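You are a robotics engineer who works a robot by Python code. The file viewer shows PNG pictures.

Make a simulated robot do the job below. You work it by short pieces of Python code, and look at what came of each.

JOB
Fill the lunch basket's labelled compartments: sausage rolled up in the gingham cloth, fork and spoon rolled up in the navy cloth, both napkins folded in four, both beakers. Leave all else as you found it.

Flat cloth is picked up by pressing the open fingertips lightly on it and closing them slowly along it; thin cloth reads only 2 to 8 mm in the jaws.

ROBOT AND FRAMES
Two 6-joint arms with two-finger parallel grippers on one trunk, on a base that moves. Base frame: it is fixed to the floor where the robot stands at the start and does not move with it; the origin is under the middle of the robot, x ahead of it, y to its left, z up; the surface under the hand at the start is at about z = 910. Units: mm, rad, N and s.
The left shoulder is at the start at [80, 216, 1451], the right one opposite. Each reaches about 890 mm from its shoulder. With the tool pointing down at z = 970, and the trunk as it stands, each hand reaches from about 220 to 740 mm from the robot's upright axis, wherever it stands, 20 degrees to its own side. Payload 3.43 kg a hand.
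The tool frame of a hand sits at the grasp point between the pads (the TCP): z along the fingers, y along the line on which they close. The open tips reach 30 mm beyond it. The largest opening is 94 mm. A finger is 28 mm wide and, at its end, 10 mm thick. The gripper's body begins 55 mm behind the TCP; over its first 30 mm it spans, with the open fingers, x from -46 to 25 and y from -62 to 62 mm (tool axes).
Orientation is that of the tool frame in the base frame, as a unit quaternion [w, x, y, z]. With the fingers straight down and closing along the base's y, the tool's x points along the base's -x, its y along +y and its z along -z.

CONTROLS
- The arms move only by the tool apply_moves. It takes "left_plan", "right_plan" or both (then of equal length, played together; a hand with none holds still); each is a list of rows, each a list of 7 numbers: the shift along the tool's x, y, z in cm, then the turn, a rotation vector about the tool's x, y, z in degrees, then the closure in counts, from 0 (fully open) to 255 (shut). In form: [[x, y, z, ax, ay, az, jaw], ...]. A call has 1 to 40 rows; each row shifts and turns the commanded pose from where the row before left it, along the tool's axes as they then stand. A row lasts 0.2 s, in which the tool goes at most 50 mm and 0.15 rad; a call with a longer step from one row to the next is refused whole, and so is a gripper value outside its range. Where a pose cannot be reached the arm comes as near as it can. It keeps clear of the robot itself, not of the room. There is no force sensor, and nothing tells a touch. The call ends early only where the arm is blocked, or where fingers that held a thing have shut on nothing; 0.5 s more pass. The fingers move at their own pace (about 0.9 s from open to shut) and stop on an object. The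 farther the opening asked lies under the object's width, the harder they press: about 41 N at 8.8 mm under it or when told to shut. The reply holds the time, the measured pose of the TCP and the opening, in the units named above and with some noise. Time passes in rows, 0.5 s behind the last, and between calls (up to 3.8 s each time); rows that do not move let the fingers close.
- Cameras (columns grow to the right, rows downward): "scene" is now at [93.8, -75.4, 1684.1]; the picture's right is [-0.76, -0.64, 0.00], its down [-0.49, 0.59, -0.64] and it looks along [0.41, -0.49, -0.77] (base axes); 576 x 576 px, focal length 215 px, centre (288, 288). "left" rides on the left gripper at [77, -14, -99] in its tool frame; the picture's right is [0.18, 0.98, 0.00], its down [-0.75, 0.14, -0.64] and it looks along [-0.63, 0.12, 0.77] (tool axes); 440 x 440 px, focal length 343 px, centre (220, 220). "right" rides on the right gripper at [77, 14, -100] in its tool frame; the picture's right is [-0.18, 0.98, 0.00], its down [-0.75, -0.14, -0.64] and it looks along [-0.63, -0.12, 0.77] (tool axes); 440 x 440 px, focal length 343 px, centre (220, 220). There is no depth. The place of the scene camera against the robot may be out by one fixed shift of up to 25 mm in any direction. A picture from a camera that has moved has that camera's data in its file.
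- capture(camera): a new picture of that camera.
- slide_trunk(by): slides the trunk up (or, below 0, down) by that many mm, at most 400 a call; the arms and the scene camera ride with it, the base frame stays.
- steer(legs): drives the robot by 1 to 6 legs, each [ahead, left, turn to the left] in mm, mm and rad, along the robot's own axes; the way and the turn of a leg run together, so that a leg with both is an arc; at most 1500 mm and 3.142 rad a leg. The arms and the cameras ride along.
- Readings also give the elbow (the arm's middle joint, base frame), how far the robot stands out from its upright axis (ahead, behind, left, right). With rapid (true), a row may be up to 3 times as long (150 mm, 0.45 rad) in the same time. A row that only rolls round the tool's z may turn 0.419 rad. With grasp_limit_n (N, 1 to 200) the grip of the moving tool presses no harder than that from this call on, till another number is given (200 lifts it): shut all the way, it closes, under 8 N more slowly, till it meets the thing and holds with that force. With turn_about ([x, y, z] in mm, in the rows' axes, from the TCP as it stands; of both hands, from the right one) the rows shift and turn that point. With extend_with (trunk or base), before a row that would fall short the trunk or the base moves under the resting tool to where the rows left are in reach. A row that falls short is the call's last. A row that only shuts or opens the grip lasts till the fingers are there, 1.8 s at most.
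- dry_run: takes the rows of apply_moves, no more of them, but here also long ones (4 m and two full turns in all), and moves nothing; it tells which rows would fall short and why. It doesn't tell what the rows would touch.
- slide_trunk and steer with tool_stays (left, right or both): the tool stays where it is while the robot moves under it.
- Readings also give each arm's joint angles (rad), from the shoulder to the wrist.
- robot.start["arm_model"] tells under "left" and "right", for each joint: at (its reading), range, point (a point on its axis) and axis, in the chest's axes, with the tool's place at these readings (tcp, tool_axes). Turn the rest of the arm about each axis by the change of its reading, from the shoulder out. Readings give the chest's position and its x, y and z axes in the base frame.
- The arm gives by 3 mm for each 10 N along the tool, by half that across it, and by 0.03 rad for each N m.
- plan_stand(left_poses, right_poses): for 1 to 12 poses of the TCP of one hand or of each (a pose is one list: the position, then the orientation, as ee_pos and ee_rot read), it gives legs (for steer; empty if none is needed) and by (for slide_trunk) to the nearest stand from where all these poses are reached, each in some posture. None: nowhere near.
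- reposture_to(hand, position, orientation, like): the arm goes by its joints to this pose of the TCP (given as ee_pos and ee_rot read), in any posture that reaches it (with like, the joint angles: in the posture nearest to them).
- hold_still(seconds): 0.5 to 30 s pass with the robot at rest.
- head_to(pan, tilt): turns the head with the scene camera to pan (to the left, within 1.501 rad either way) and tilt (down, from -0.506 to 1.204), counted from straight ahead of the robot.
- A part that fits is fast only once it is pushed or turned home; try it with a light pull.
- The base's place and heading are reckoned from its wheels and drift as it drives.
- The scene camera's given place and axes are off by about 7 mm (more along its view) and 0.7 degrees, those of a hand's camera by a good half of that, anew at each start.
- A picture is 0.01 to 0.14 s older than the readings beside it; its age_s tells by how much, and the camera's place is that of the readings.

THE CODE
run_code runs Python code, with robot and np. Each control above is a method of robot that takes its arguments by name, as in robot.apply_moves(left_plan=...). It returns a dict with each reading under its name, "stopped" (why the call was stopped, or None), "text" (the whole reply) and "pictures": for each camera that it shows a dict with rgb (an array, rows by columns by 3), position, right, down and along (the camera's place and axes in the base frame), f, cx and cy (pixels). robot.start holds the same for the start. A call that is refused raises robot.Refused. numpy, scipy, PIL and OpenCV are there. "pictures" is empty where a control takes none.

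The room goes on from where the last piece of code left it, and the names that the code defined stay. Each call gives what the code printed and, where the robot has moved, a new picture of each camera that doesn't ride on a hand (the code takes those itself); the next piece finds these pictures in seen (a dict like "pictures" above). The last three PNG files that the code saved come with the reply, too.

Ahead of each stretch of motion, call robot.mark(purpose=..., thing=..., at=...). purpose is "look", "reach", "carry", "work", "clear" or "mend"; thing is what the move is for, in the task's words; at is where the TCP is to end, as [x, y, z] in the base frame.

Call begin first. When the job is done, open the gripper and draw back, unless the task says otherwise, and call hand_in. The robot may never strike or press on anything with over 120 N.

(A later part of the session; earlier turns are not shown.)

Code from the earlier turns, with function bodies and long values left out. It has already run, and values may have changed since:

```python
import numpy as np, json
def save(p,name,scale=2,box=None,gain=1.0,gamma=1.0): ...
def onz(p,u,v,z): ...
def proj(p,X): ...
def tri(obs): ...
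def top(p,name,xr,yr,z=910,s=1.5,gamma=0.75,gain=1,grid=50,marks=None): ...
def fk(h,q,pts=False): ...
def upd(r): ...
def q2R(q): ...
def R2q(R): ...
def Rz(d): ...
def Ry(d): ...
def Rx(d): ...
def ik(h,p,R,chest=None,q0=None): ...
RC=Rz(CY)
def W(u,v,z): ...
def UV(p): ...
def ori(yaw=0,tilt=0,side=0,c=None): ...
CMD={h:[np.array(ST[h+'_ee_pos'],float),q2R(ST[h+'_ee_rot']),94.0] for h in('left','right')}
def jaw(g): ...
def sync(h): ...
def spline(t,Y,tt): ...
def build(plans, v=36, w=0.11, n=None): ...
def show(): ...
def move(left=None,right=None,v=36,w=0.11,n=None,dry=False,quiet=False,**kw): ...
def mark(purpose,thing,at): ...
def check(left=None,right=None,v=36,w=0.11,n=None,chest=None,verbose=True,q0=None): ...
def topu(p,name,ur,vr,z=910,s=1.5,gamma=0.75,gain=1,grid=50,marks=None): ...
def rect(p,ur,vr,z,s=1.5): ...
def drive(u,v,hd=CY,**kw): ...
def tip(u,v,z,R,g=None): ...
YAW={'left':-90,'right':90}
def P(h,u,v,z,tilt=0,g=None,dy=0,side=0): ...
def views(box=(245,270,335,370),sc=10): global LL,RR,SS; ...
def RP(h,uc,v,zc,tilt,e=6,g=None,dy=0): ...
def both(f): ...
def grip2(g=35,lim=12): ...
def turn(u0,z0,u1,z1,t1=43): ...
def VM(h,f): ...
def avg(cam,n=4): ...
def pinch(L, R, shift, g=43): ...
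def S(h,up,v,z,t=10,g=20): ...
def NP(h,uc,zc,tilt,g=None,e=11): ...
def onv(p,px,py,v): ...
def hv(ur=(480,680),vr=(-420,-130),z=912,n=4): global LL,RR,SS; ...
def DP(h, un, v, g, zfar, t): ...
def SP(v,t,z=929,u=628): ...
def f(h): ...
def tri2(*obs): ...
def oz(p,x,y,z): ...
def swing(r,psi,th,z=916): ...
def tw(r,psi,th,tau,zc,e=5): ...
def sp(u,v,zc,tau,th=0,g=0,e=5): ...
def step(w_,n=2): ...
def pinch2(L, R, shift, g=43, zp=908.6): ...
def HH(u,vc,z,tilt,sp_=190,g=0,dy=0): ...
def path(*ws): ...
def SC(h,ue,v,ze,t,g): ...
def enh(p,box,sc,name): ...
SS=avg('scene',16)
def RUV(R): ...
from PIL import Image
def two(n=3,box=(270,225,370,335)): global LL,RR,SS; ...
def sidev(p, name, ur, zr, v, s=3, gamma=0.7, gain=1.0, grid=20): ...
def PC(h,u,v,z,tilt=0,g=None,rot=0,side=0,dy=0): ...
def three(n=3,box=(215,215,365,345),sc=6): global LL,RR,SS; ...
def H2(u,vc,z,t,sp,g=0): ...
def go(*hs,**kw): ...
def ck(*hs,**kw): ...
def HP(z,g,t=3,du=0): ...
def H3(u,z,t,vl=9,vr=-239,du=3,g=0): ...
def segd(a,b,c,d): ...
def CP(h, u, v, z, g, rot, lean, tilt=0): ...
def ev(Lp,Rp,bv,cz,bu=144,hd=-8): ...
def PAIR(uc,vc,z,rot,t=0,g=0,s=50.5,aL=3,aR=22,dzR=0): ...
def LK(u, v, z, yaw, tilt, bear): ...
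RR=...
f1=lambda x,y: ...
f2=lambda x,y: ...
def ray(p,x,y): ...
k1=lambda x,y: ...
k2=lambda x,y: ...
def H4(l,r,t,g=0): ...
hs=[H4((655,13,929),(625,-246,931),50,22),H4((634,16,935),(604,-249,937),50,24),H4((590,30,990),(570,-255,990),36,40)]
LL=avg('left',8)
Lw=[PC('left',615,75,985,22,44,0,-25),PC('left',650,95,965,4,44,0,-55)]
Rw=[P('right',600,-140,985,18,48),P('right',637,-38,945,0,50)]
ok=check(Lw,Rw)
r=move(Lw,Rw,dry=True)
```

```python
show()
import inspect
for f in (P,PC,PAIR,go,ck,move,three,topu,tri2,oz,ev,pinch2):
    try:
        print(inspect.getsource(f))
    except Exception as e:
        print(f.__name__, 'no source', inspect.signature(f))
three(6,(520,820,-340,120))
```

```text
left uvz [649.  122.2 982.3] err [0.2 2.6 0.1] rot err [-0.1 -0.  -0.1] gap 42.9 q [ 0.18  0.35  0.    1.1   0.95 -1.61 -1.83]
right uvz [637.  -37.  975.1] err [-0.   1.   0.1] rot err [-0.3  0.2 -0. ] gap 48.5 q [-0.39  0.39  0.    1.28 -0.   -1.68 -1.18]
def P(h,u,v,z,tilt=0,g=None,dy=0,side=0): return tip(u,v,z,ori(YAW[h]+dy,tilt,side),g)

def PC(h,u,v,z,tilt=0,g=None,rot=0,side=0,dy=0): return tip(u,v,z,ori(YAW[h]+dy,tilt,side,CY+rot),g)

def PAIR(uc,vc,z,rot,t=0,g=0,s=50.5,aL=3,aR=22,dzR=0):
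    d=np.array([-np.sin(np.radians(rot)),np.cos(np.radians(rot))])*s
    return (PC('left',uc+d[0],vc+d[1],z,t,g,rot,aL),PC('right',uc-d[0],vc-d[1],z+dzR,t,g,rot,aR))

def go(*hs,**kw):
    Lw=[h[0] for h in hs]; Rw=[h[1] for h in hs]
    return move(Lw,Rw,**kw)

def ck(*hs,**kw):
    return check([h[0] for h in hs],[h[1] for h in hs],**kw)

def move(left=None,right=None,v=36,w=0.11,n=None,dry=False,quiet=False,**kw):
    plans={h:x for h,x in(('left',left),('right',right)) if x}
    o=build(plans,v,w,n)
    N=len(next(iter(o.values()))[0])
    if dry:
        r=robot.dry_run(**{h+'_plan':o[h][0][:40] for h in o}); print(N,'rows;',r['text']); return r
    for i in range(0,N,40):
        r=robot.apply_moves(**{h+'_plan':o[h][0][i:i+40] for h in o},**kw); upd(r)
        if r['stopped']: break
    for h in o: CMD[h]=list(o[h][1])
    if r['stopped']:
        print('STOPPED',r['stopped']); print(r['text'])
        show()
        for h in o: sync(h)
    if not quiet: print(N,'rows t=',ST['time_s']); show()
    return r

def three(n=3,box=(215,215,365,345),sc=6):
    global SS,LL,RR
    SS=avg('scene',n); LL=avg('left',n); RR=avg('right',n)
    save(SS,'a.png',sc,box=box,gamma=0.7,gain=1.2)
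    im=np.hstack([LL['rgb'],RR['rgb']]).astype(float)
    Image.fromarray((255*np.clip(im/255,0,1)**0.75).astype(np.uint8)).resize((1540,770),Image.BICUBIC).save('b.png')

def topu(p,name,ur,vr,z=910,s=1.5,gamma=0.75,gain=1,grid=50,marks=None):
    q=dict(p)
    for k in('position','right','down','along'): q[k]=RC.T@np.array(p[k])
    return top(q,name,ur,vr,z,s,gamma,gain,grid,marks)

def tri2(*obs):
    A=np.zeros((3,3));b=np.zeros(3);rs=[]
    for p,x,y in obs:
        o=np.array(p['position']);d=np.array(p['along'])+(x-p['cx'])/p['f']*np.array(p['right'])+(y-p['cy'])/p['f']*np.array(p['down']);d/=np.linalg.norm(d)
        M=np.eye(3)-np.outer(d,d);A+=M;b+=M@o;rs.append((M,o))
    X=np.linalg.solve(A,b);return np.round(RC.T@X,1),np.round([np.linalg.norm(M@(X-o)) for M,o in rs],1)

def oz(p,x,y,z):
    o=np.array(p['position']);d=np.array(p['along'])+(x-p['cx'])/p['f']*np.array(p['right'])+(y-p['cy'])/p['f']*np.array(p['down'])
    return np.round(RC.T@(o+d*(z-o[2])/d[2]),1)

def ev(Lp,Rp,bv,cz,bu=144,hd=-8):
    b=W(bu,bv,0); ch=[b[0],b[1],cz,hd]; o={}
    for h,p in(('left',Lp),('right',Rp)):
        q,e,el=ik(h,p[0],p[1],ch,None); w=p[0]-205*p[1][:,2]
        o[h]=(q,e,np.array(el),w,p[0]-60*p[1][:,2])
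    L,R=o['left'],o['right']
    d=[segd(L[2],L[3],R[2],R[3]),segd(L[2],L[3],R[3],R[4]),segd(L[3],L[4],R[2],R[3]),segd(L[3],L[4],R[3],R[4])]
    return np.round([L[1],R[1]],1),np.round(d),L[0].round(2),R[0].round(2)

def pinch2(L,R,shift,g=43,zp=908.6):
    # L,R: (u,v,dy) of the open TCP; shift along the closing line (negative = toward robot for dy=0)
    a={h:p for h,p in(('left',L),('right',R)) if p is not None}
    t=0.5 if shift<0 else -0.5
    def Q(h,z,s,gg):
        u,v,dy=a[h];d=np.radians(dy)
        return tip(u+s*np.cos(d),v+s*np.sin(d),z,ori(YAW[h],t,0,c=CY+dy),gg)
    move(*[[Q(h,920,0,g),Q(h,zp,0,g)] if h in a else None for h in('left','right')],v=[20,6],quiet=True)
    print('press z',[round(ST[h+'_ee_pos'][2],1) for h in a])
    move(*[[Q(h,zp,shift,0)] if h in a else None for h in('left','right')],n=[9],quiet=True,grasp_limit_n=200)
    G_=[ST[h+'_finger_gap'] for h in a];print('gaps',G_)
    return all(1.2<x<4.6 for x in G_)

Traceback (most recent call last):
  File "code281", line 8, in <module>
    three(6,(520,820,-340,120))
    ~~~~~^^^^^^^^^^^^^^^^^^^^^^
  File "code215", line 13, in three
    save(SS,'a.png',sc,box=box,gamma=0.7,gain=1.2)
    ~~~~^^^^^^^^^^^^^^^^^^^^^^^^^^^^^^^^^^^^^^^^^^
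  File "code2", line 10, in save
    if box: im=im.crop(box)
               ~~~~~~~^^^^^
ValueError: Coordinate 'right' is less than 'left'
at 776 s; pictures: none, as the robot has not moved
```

```python
three(6,(200,200,380,360),5)
topu(SS,'c.png',(500,1080),(-520,260),z=912,s=1.3)
```

```text
at 776 s; pictures: a.png, b.png, c.png
```

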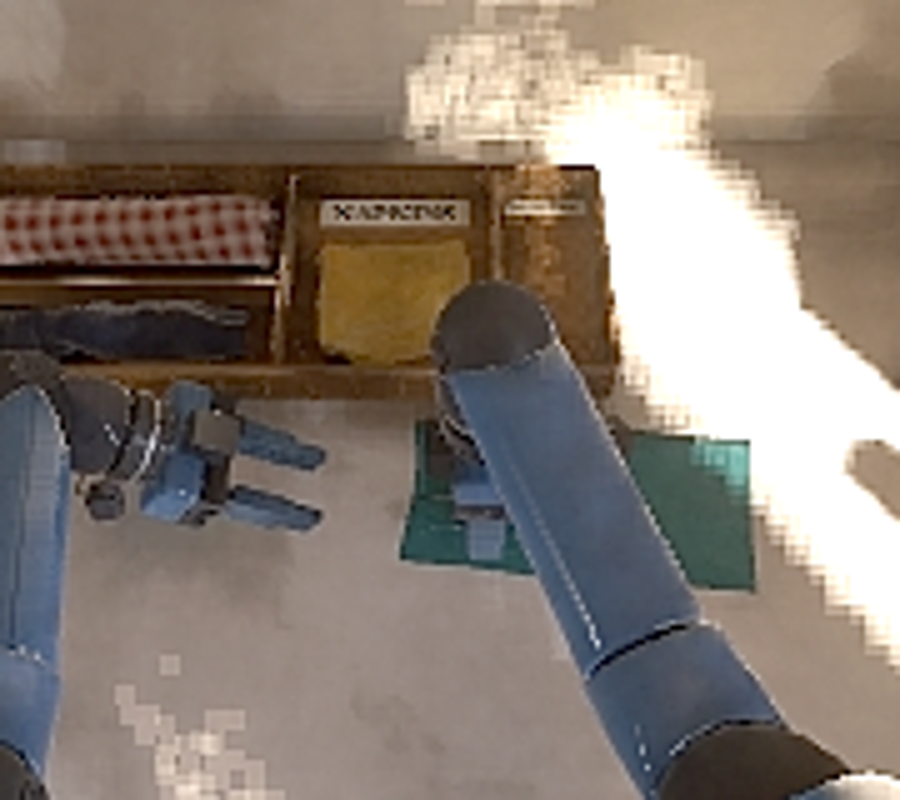

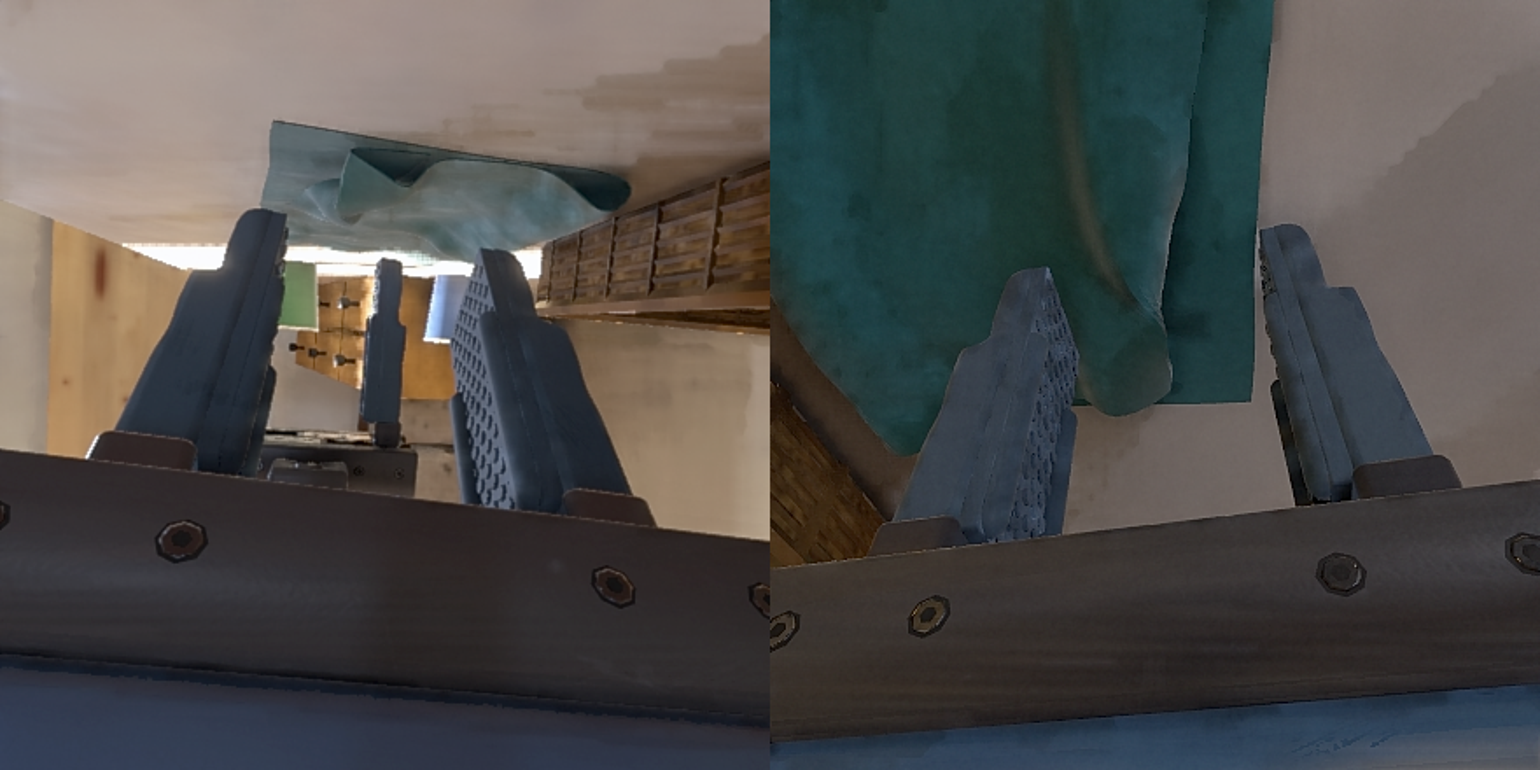

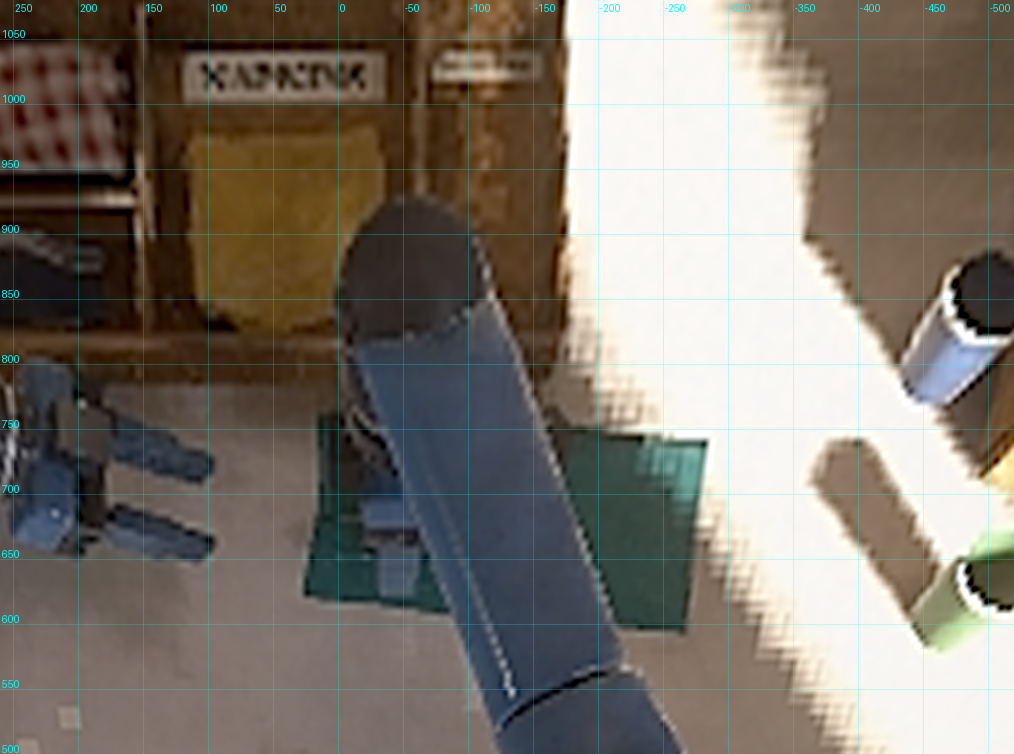

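```python
LL=avg('left',10);RR=avg('right',10)
im=LL['rgb'][50:170,135:375].astype(float)
Image.fromarray((255*np.clip(im/255*1.2,0,1)**0.75).astype(np.uint8)).rotate(180).resize((1440,720),Image.BICUBIC).save('a.png')
im=RR['rgb'][60:280,100:320].astype(float)
Image.fromarray((255*np.clip(im/255*1.6,0,1)**0.75).astype(np.uint8)).resize((1100,1100),Image.BICUBIC).save('b.png')
print(UV(LL['position']),UV(RR['position']))
```

```text
[637.55731429 246.06973502 977.78544817] [ 623.95215948 -116.11854745 1075.21081839]
at 776 s; pictures: a.png, b.png
```

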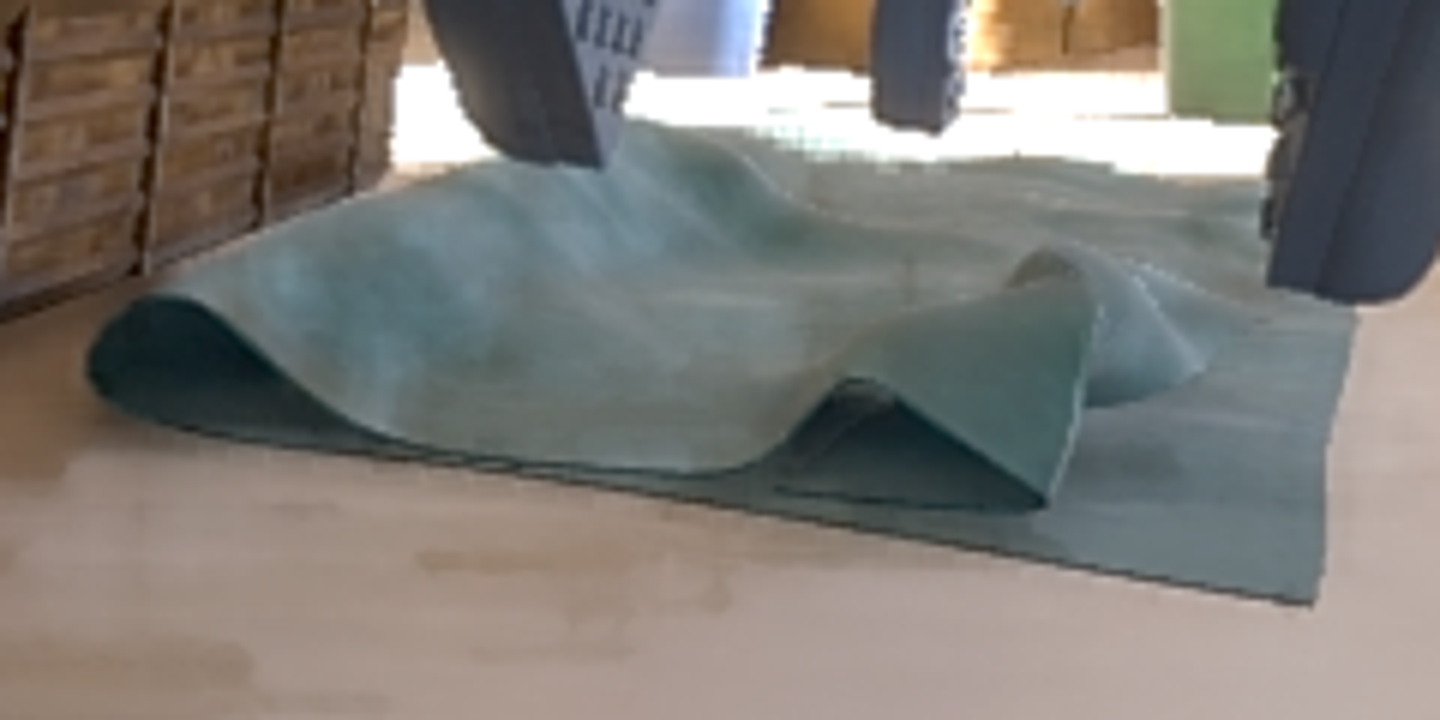

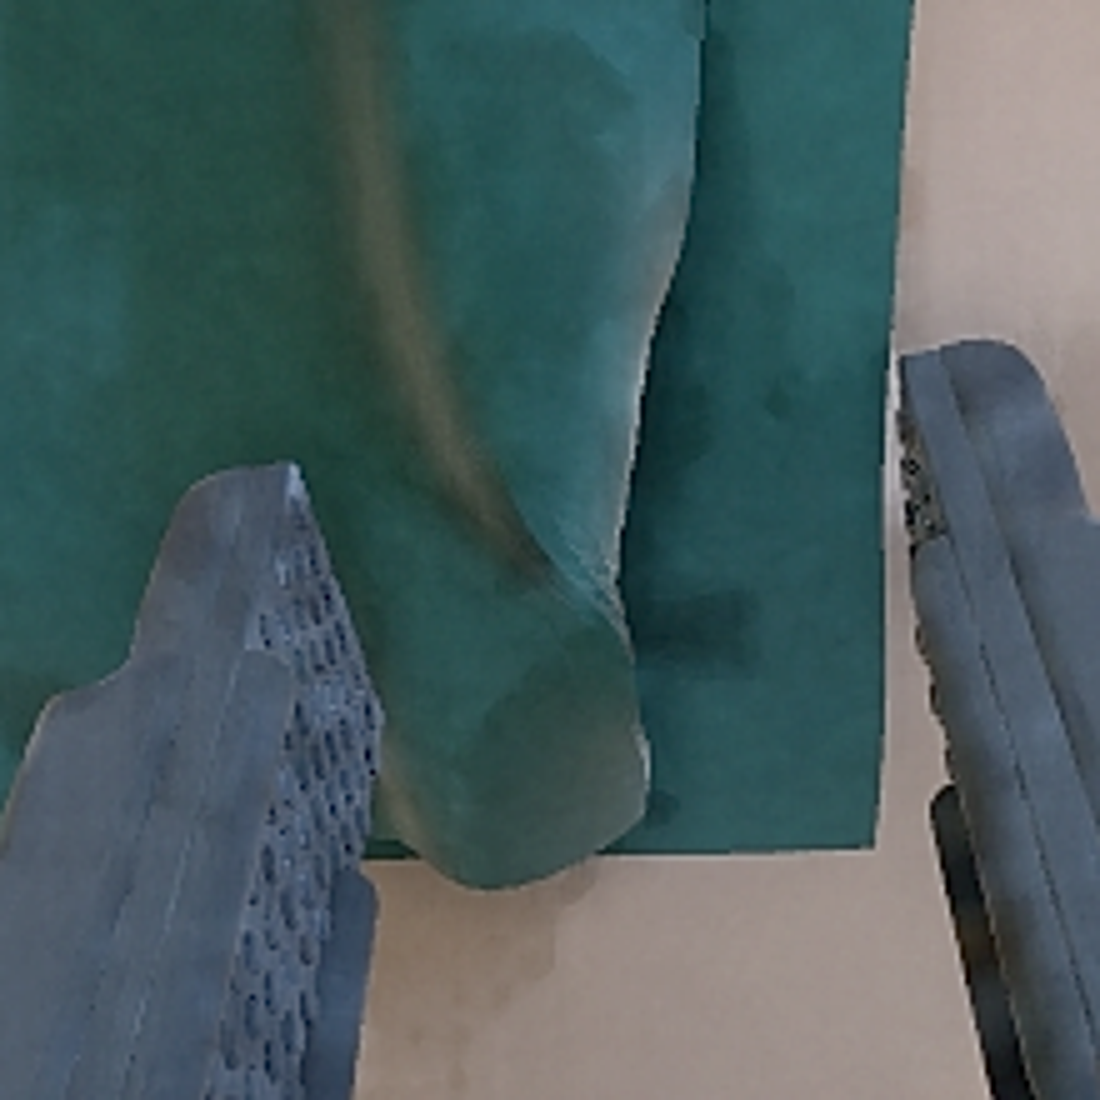

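```python
mark('mend','teal napkin',W(637,-38,944))
print(CMD['right'][2], YAW)
p=P('right',637,-38,914.5,0,50)
check(None,[p])
move(None,[p],v=14)
three(4,(200,200,380,360),5)
```

```text
50 {'left': -90, 'right': 90}
right 1 rows; bad [] [] qmin [-0.39  0.39  0.    1.18  0.   -1.68 -1.18] qmax [-0.39  0.4   0.    1.29  0.   -1.58 -1.18] maxstep 0.1 elbow zmin 1183
3 rows t= 777.1
left uvz [648.9 121.5 982.6] err [0.1 1.9 0.4] rot err [ 0.  -0.  -0.1] gap 42.9 q [ 0.18  0.35  0.    1.1   0.95 -1.61 -1.83]
right uvz [637.2 -37.5 945.2] err [0.2 0.5 0.7] rot err [-0.2  0.2 -0. ] gap 48.5 q [-0.39  0.4   0.    1.18 -0.   -1.58 -1.18]
at 777 s; pictures: scene, a.png, b.png
```

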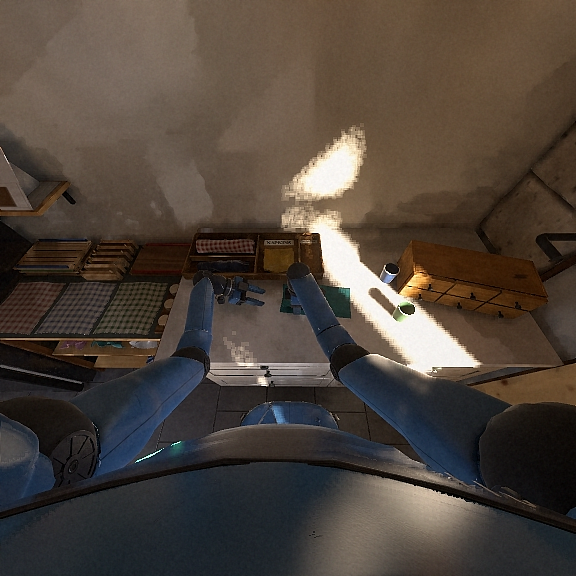

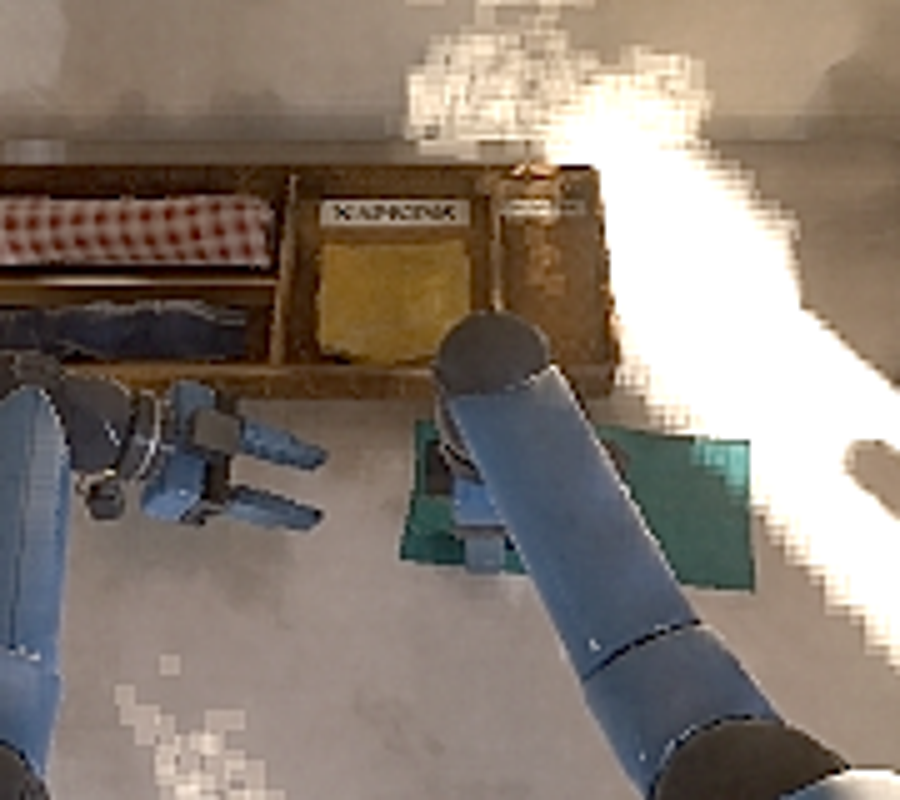

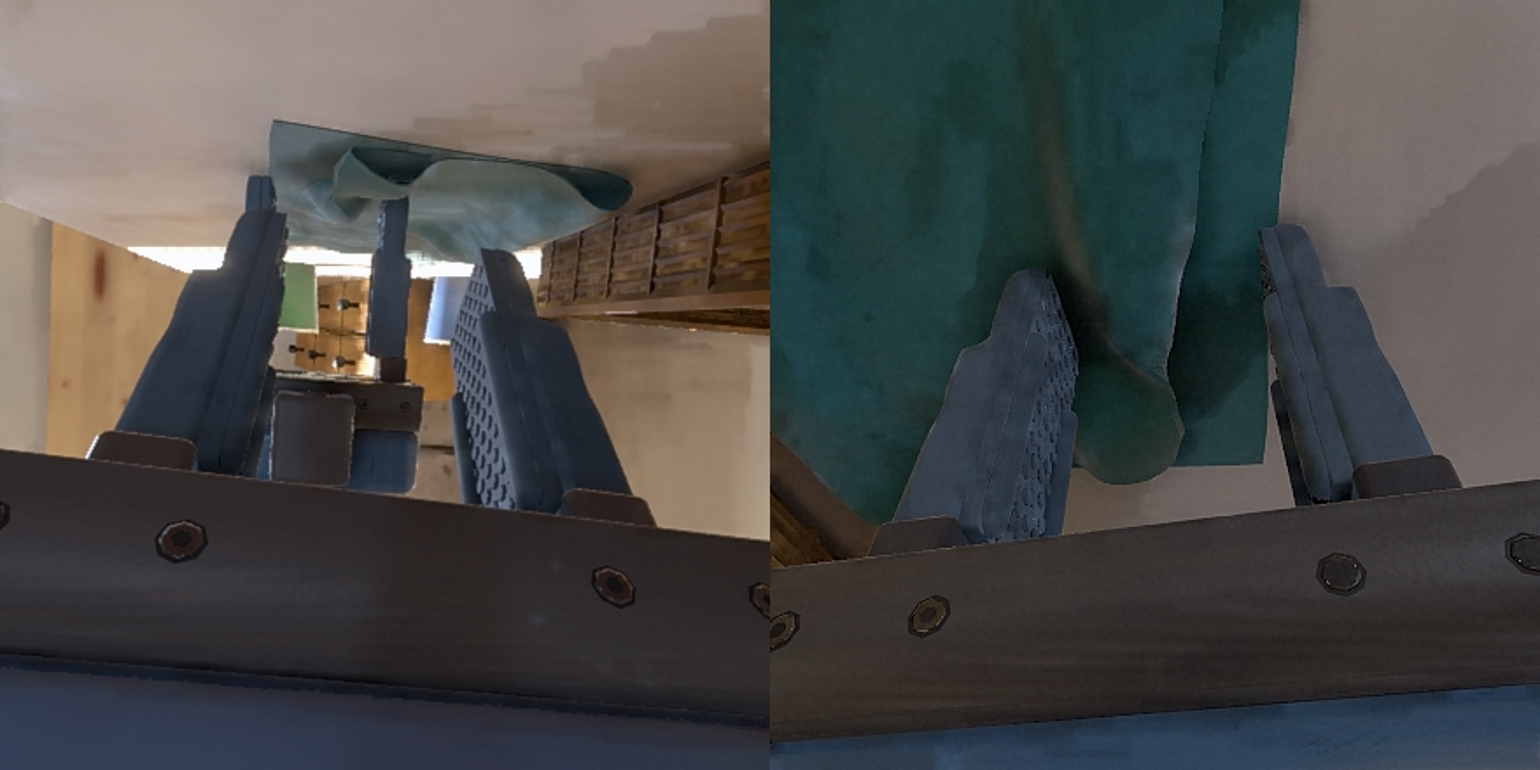

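```python
move(None,[P('right',641,-38,913.8,0,0)],n=[8],grasp_limit_n=200)
three(4,(200,200,380,360),5)
```

```text
8 rows t= 784.1
left uvz [648.7 121.7 982.7] err [-0.1  2.1  0.5] rot err [-0.1 -0.1 -0. ] gap 42.9 q [ 0.18  0.35  0.    1.1   0.95 -1.61 -1.83]
right uvz [640.5 -37.5 945.3] err [-0.5  0.5  1.5] rot err [-0.1  0.2 -0. ] gap 2.2 q [-0.38  0.41  0.    1.16 -0.   -1.58 -1.18]
at 784 s; pictures: scene, a.png, b.png
```

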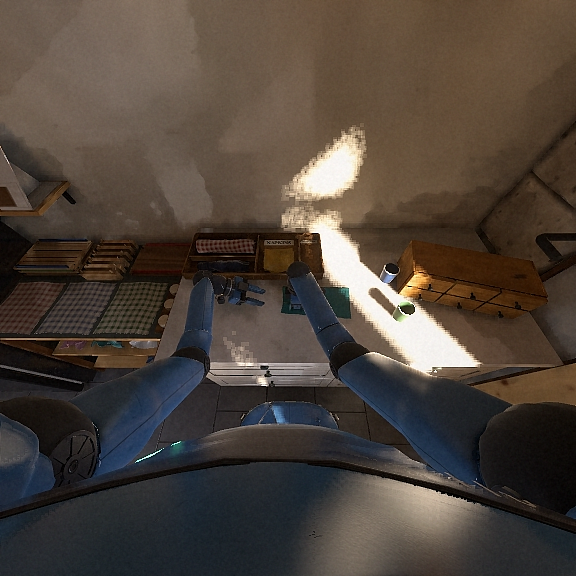

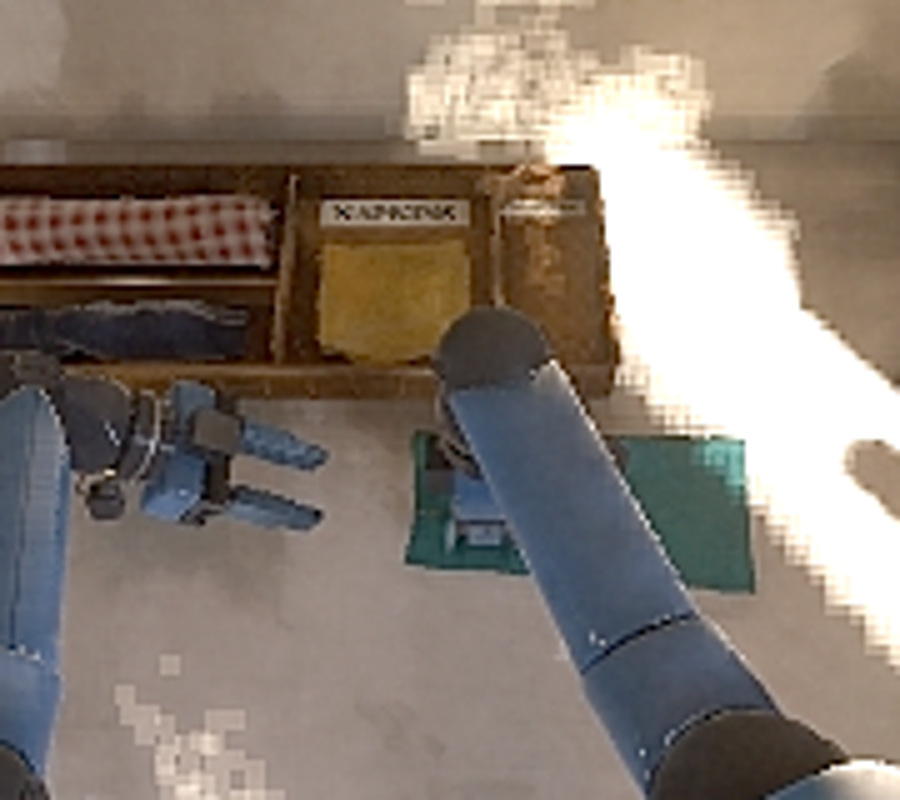

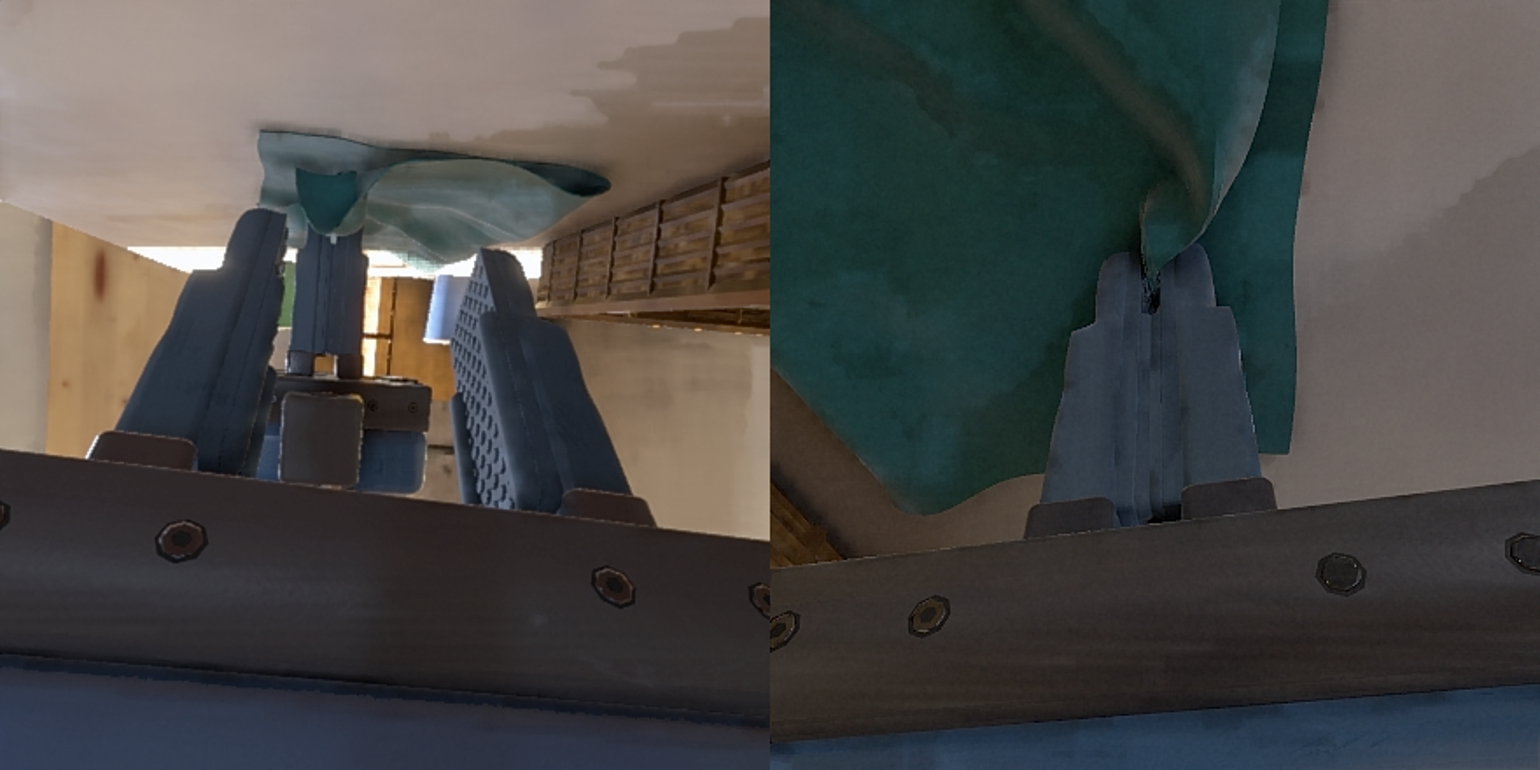

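```python
mark('mend','teal napkin',W(660,-36,985))
move(None,[P('right',648,-37,935,0,0),P('right',660,-36,955,0,0)],v=10)
three(4,(200,200,380,360),5)
def zl(p,name='c.png',box=(135,40,375,190),sc=6):
    im=p['rgb'][box[1]:box[3],box[0]:box[2]].astype(float)
    Image.fromarray((255*np.clip(im/255*1.2,0,1)**0.75).astype(np.uint8)).rotate(180).resize(((box[2]-box[0])*sc,(box[3]-box[1])*sc),Image.BICUBIC).save(name)
zl(LL)
```

```text
6 rows t= 785.8
left uvz [649.  121.7 982.6] err [0.2 2.1 0.4] rot err [ 0.  -0.  -0.1] gap 42.9 q [ 0.18  0.35  0.    1.1   0.95 -1.61 -1.83]
right uvz [660.1 -35.9 985.6] err [0.1 0.1 0.6] rot err [-0.2  0.2 -0. ] gap 2.2 q [-0.37  0.46  0.    1.2  -0.   -1.67 -1.19]
at 786 s; pictures: scene, a.png, b.png, c.png
```

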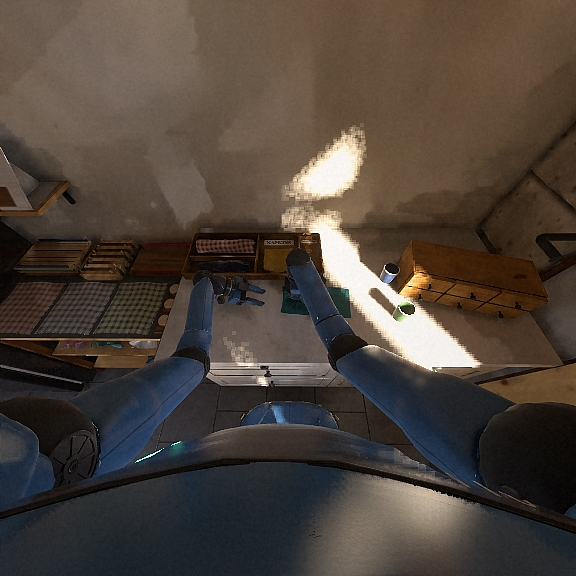

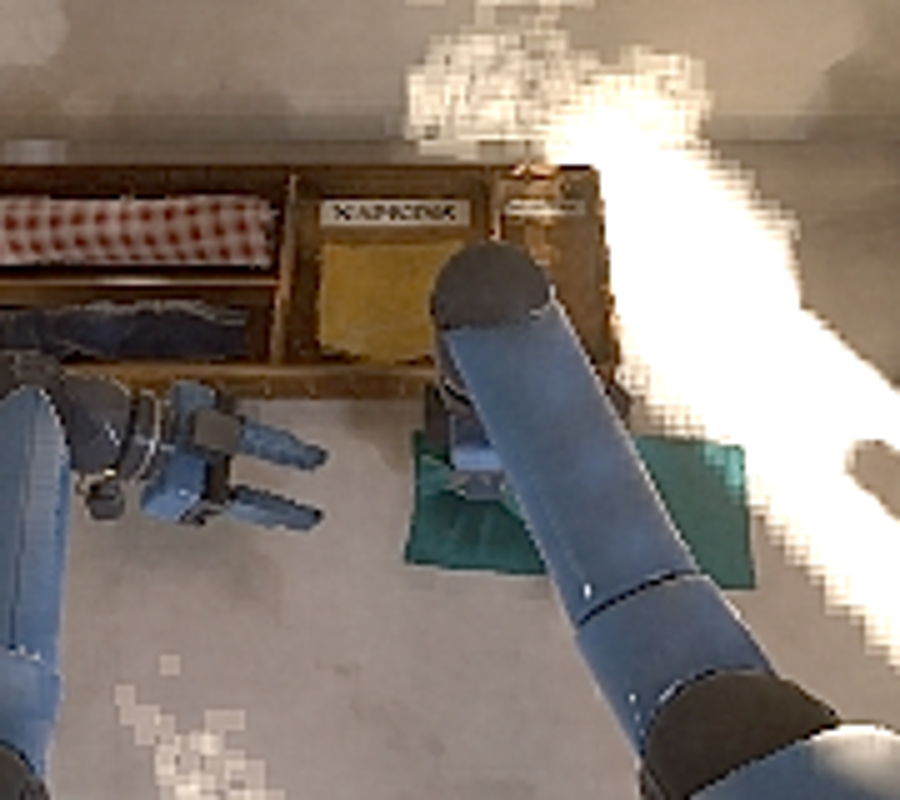

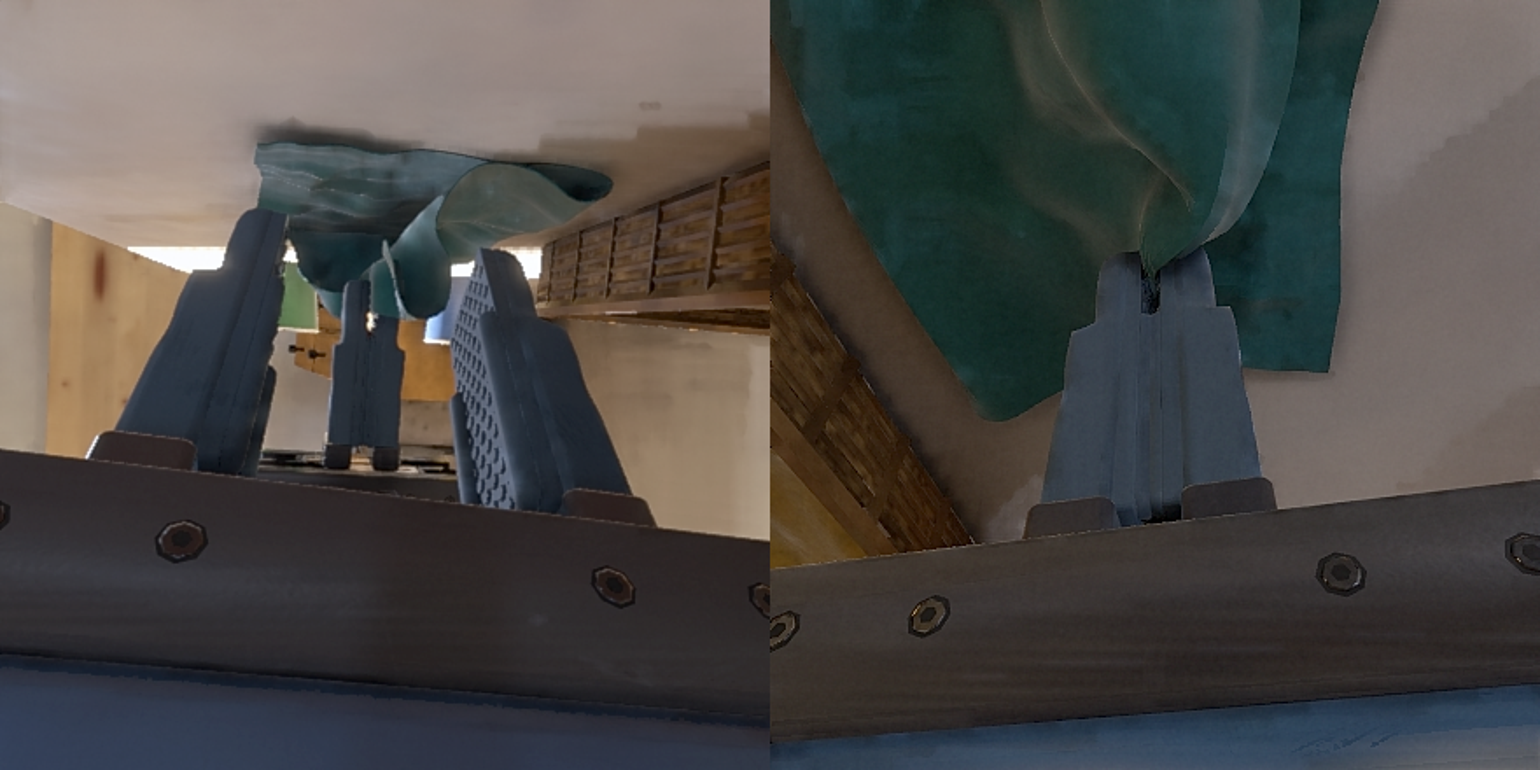

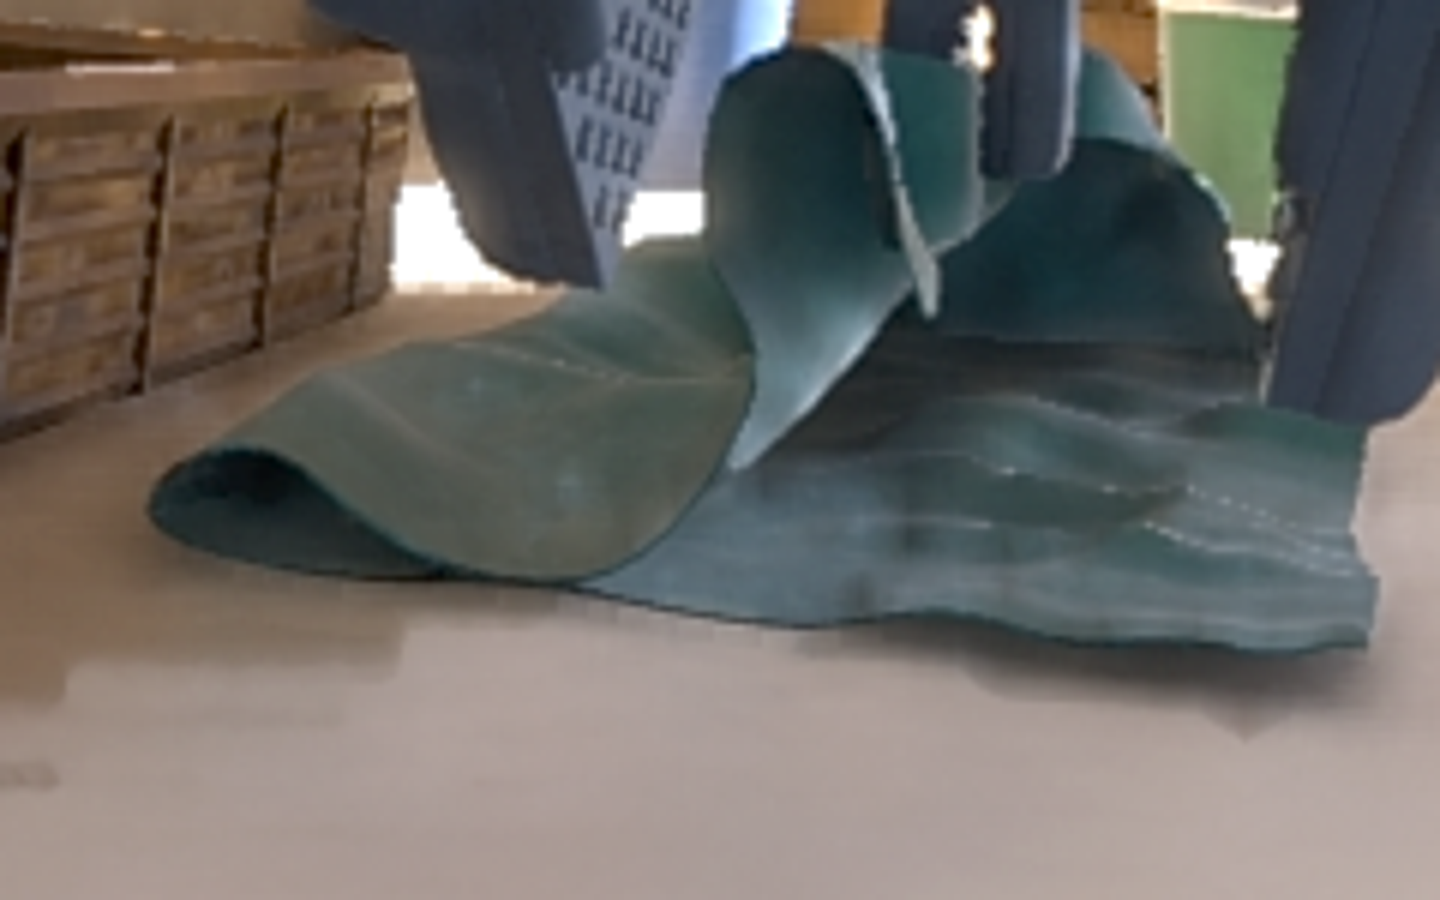

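```python
SS=avg('scene',10); LL=avg('left',8); RR=avg('right',8)
save(SS,'a.png',20,box=(275,280,325,320),gamma=0.6,gain=1.4)
zl(LL)
def c2l(x,y,box=(135,40,375,190),sc=6): return box[2]-x/sc-0.5, box[3]-y/sc-0.5
for nm,(x,y) in dict(tip=(930,318),top=(820,45),uleft=(705,150),flapmid=(890,150),bl=(1368,645),fl=(150,510),mid=(750,380)).items():
    xx,yy=c2l(x,y)
    o=UV(LL['position']); d=RC.T@(np.array(LL['along'])+(xx-LL['cx'])/LL['f']*np.array(LL['right'])+(yy-LL['cy'])/LL['f']*np.array(LL['down']))
    print(nm,[np.round(o+d*(v-o[1])/d[1],1) for v in (30,15,0,-15)])
im=RR['rgb'][60:280,100:320].astype(float)
Image.fromarray((255*np.clip(im/255*1.6,0,1)**0.75).astype(np.uint8)).resize((1100,1100),Image.BICUBIC).save('b.png')
```

```text
tip [array([657.4,  30. , 944.8]), array([658.8,  15. , 942.4]), array([660.2,   0. , 940.1]), array([661.6, -15. , 937.8])]
top [array([671.3,  30. , 971.8]), array([673.7,  15. , 971.3]), array([676. ,   0. , 970.9]), array([678.4, -15. , 970.4])]
uleft [array([682.6,  30. , 959.8]), array([685.7,  15. , 958.5]), array([688.8,   0. , 957.2]), array([692. , -15. , 955.9])]
flapmid [array([663. ,  30. , 961.5]), array([664.8,  15. , 960.4]), array([666.6,   0. , 959.2]), array([668.3, -15. , 958. ])]
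bl [array([611.1,  30. , 917.1]), array([609.2,  15. , 912.9]), array([607.4,   0. , 908.6]), array([605.6, -15. , 904.4])]
fl [array([739.1,  30. , 916.6]), array([746.1,  15. , 912.3]), array([753.2,   0. , 908. ]), array([760.3, -15. , 903.7])]
mid [array([675.6,  30. , 936.6]), array([678.3,  15. , 933.7]), array([681. ,   0. , 930.8]), array([683.6, -15. , 927.9])]
at 786 s; pictures: a.png, c.png, b.png
```

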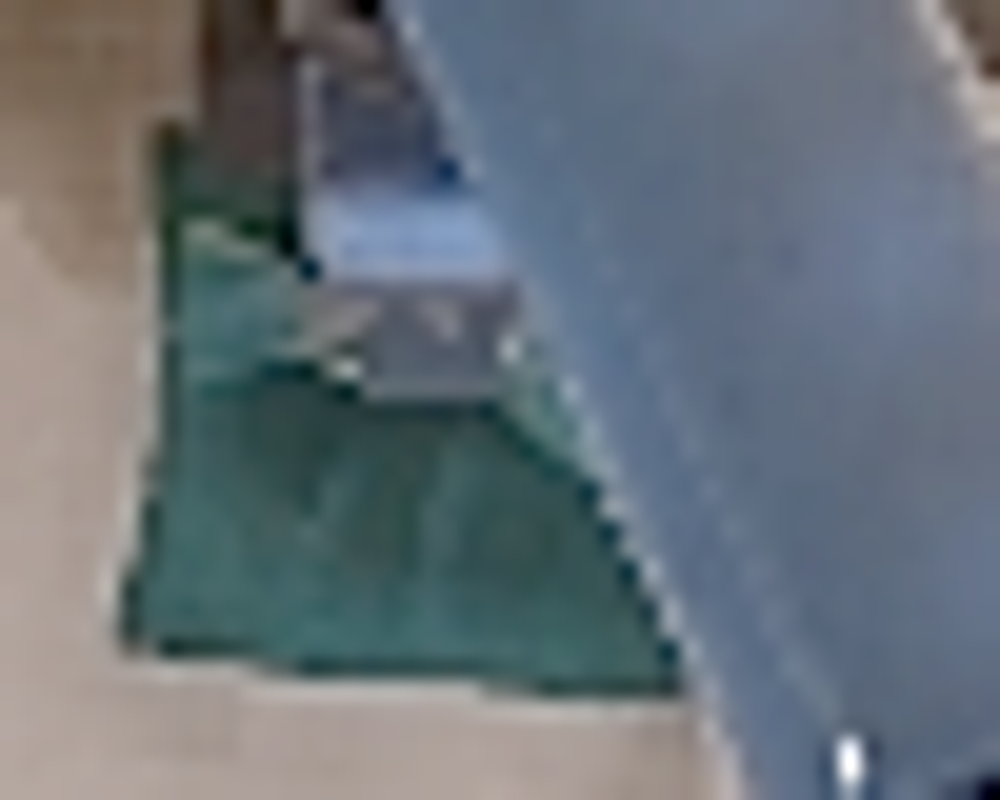

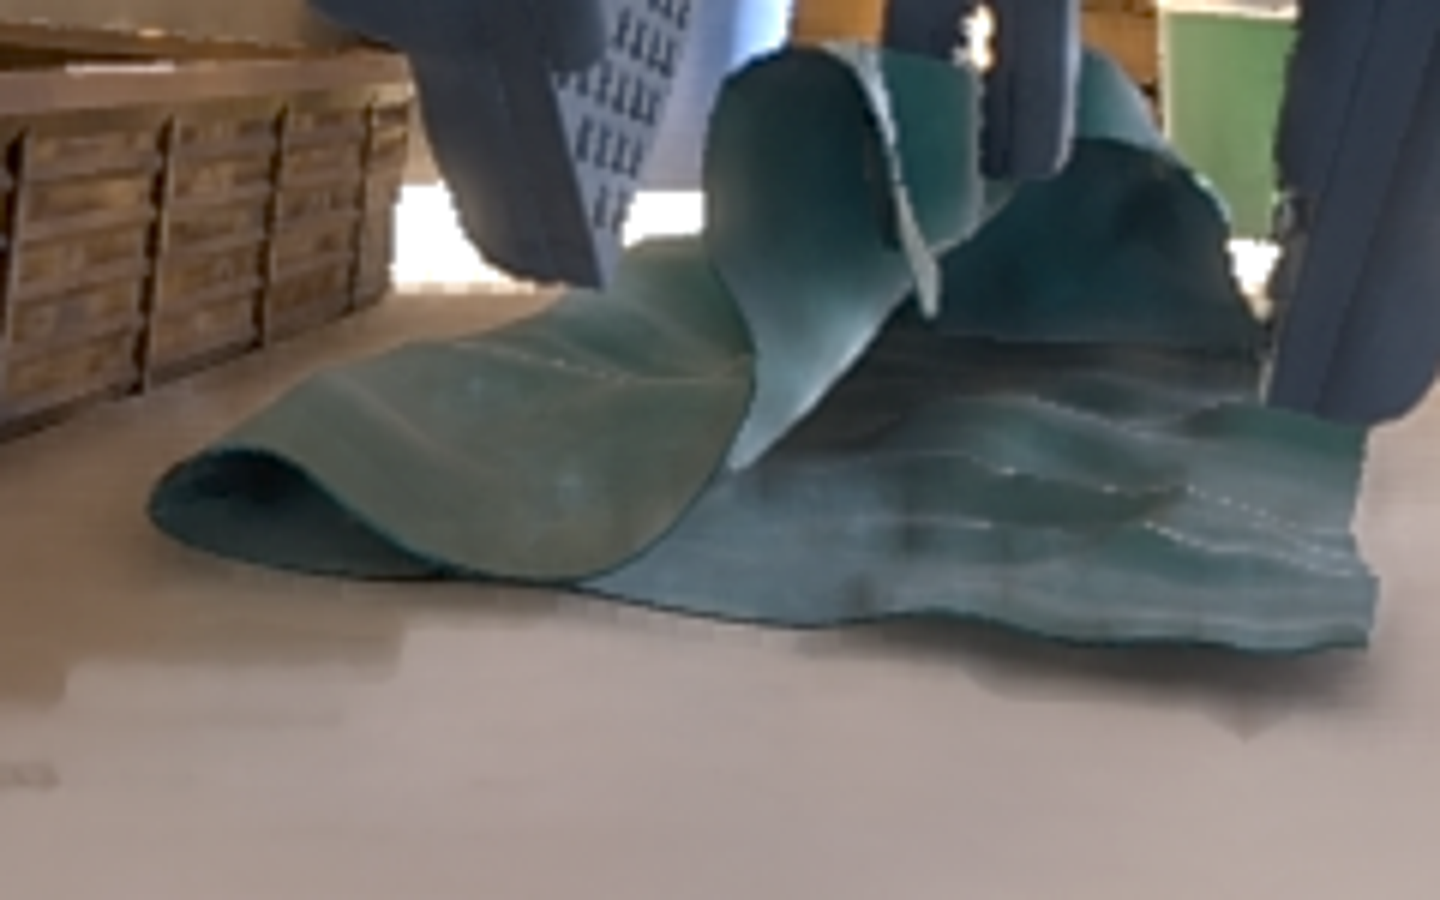

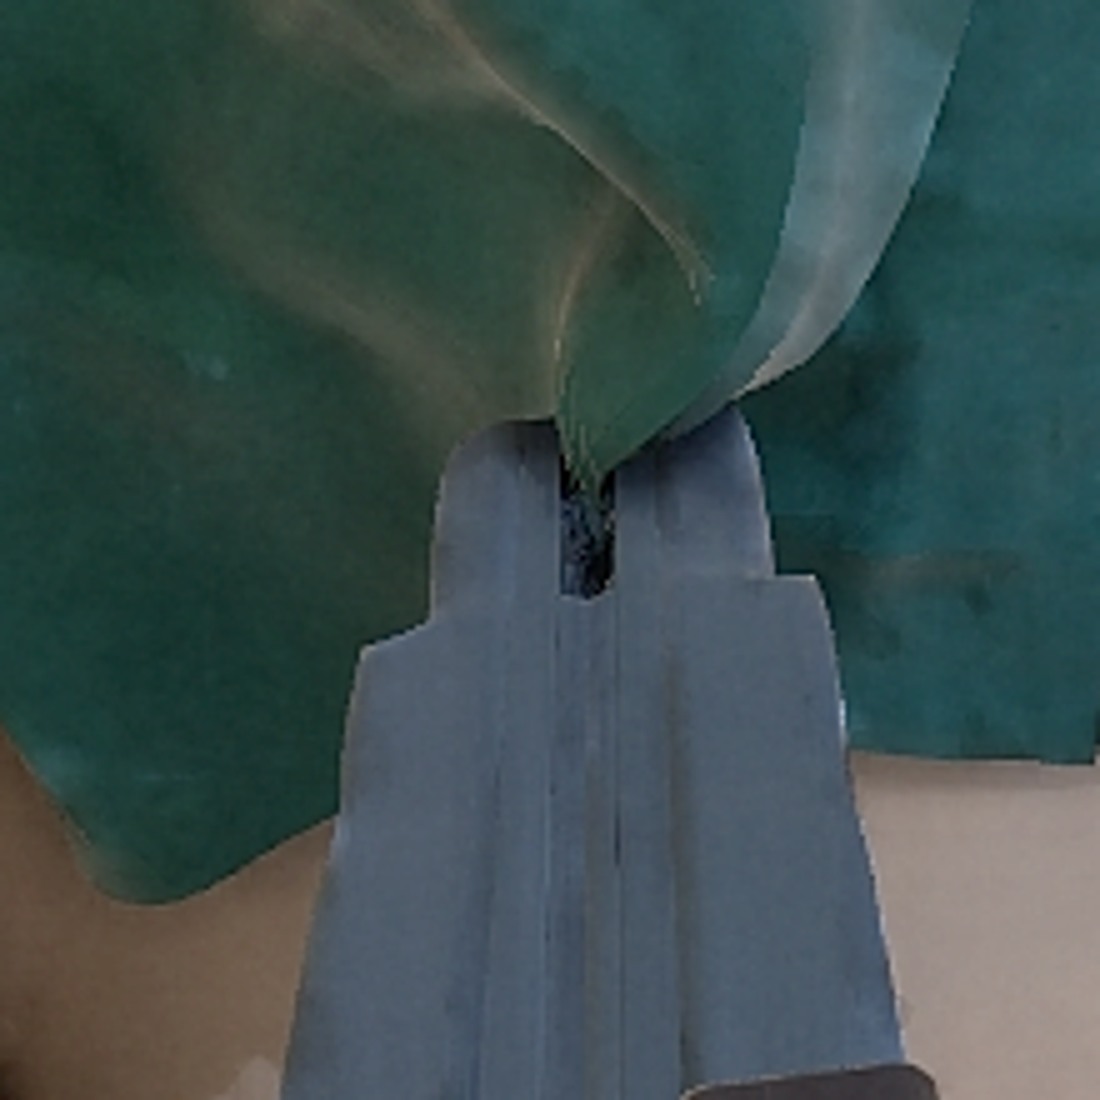

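```python
mark('mend','teal napkin',W(657,25,960))
a=P('left',657,36,952,0,24,side=-62); b=P('left',657,0,944,0,24,side=-62)
check([a,b],None)
move([a,b],None,dry=True)
print(ev(b,P('right',660,-36,955,0,0),-13,1503,bu=103))
```

```text
left 4 rows; bad [] [] qmin [-0.    0.35  0.    0.8   0.95 -1.6  -1.87] qmax [ 0.17  0.44  0.    1.1   1.1  -1.42 -1.83] maxstep 0.14 elbow zmin 1175
4 rows; every row is in reach
(array([0., 0.]), array([273., 244., 234., 130.]), array([ 0.01,  0.43,  0.  ,  0.82,  1.1 , -1.43, -1.86]), array([-0.38,  0.46,  0.  ,  1.21,  0.  , -1.67, -1.19]))
at 786 s; pictures: scene
```

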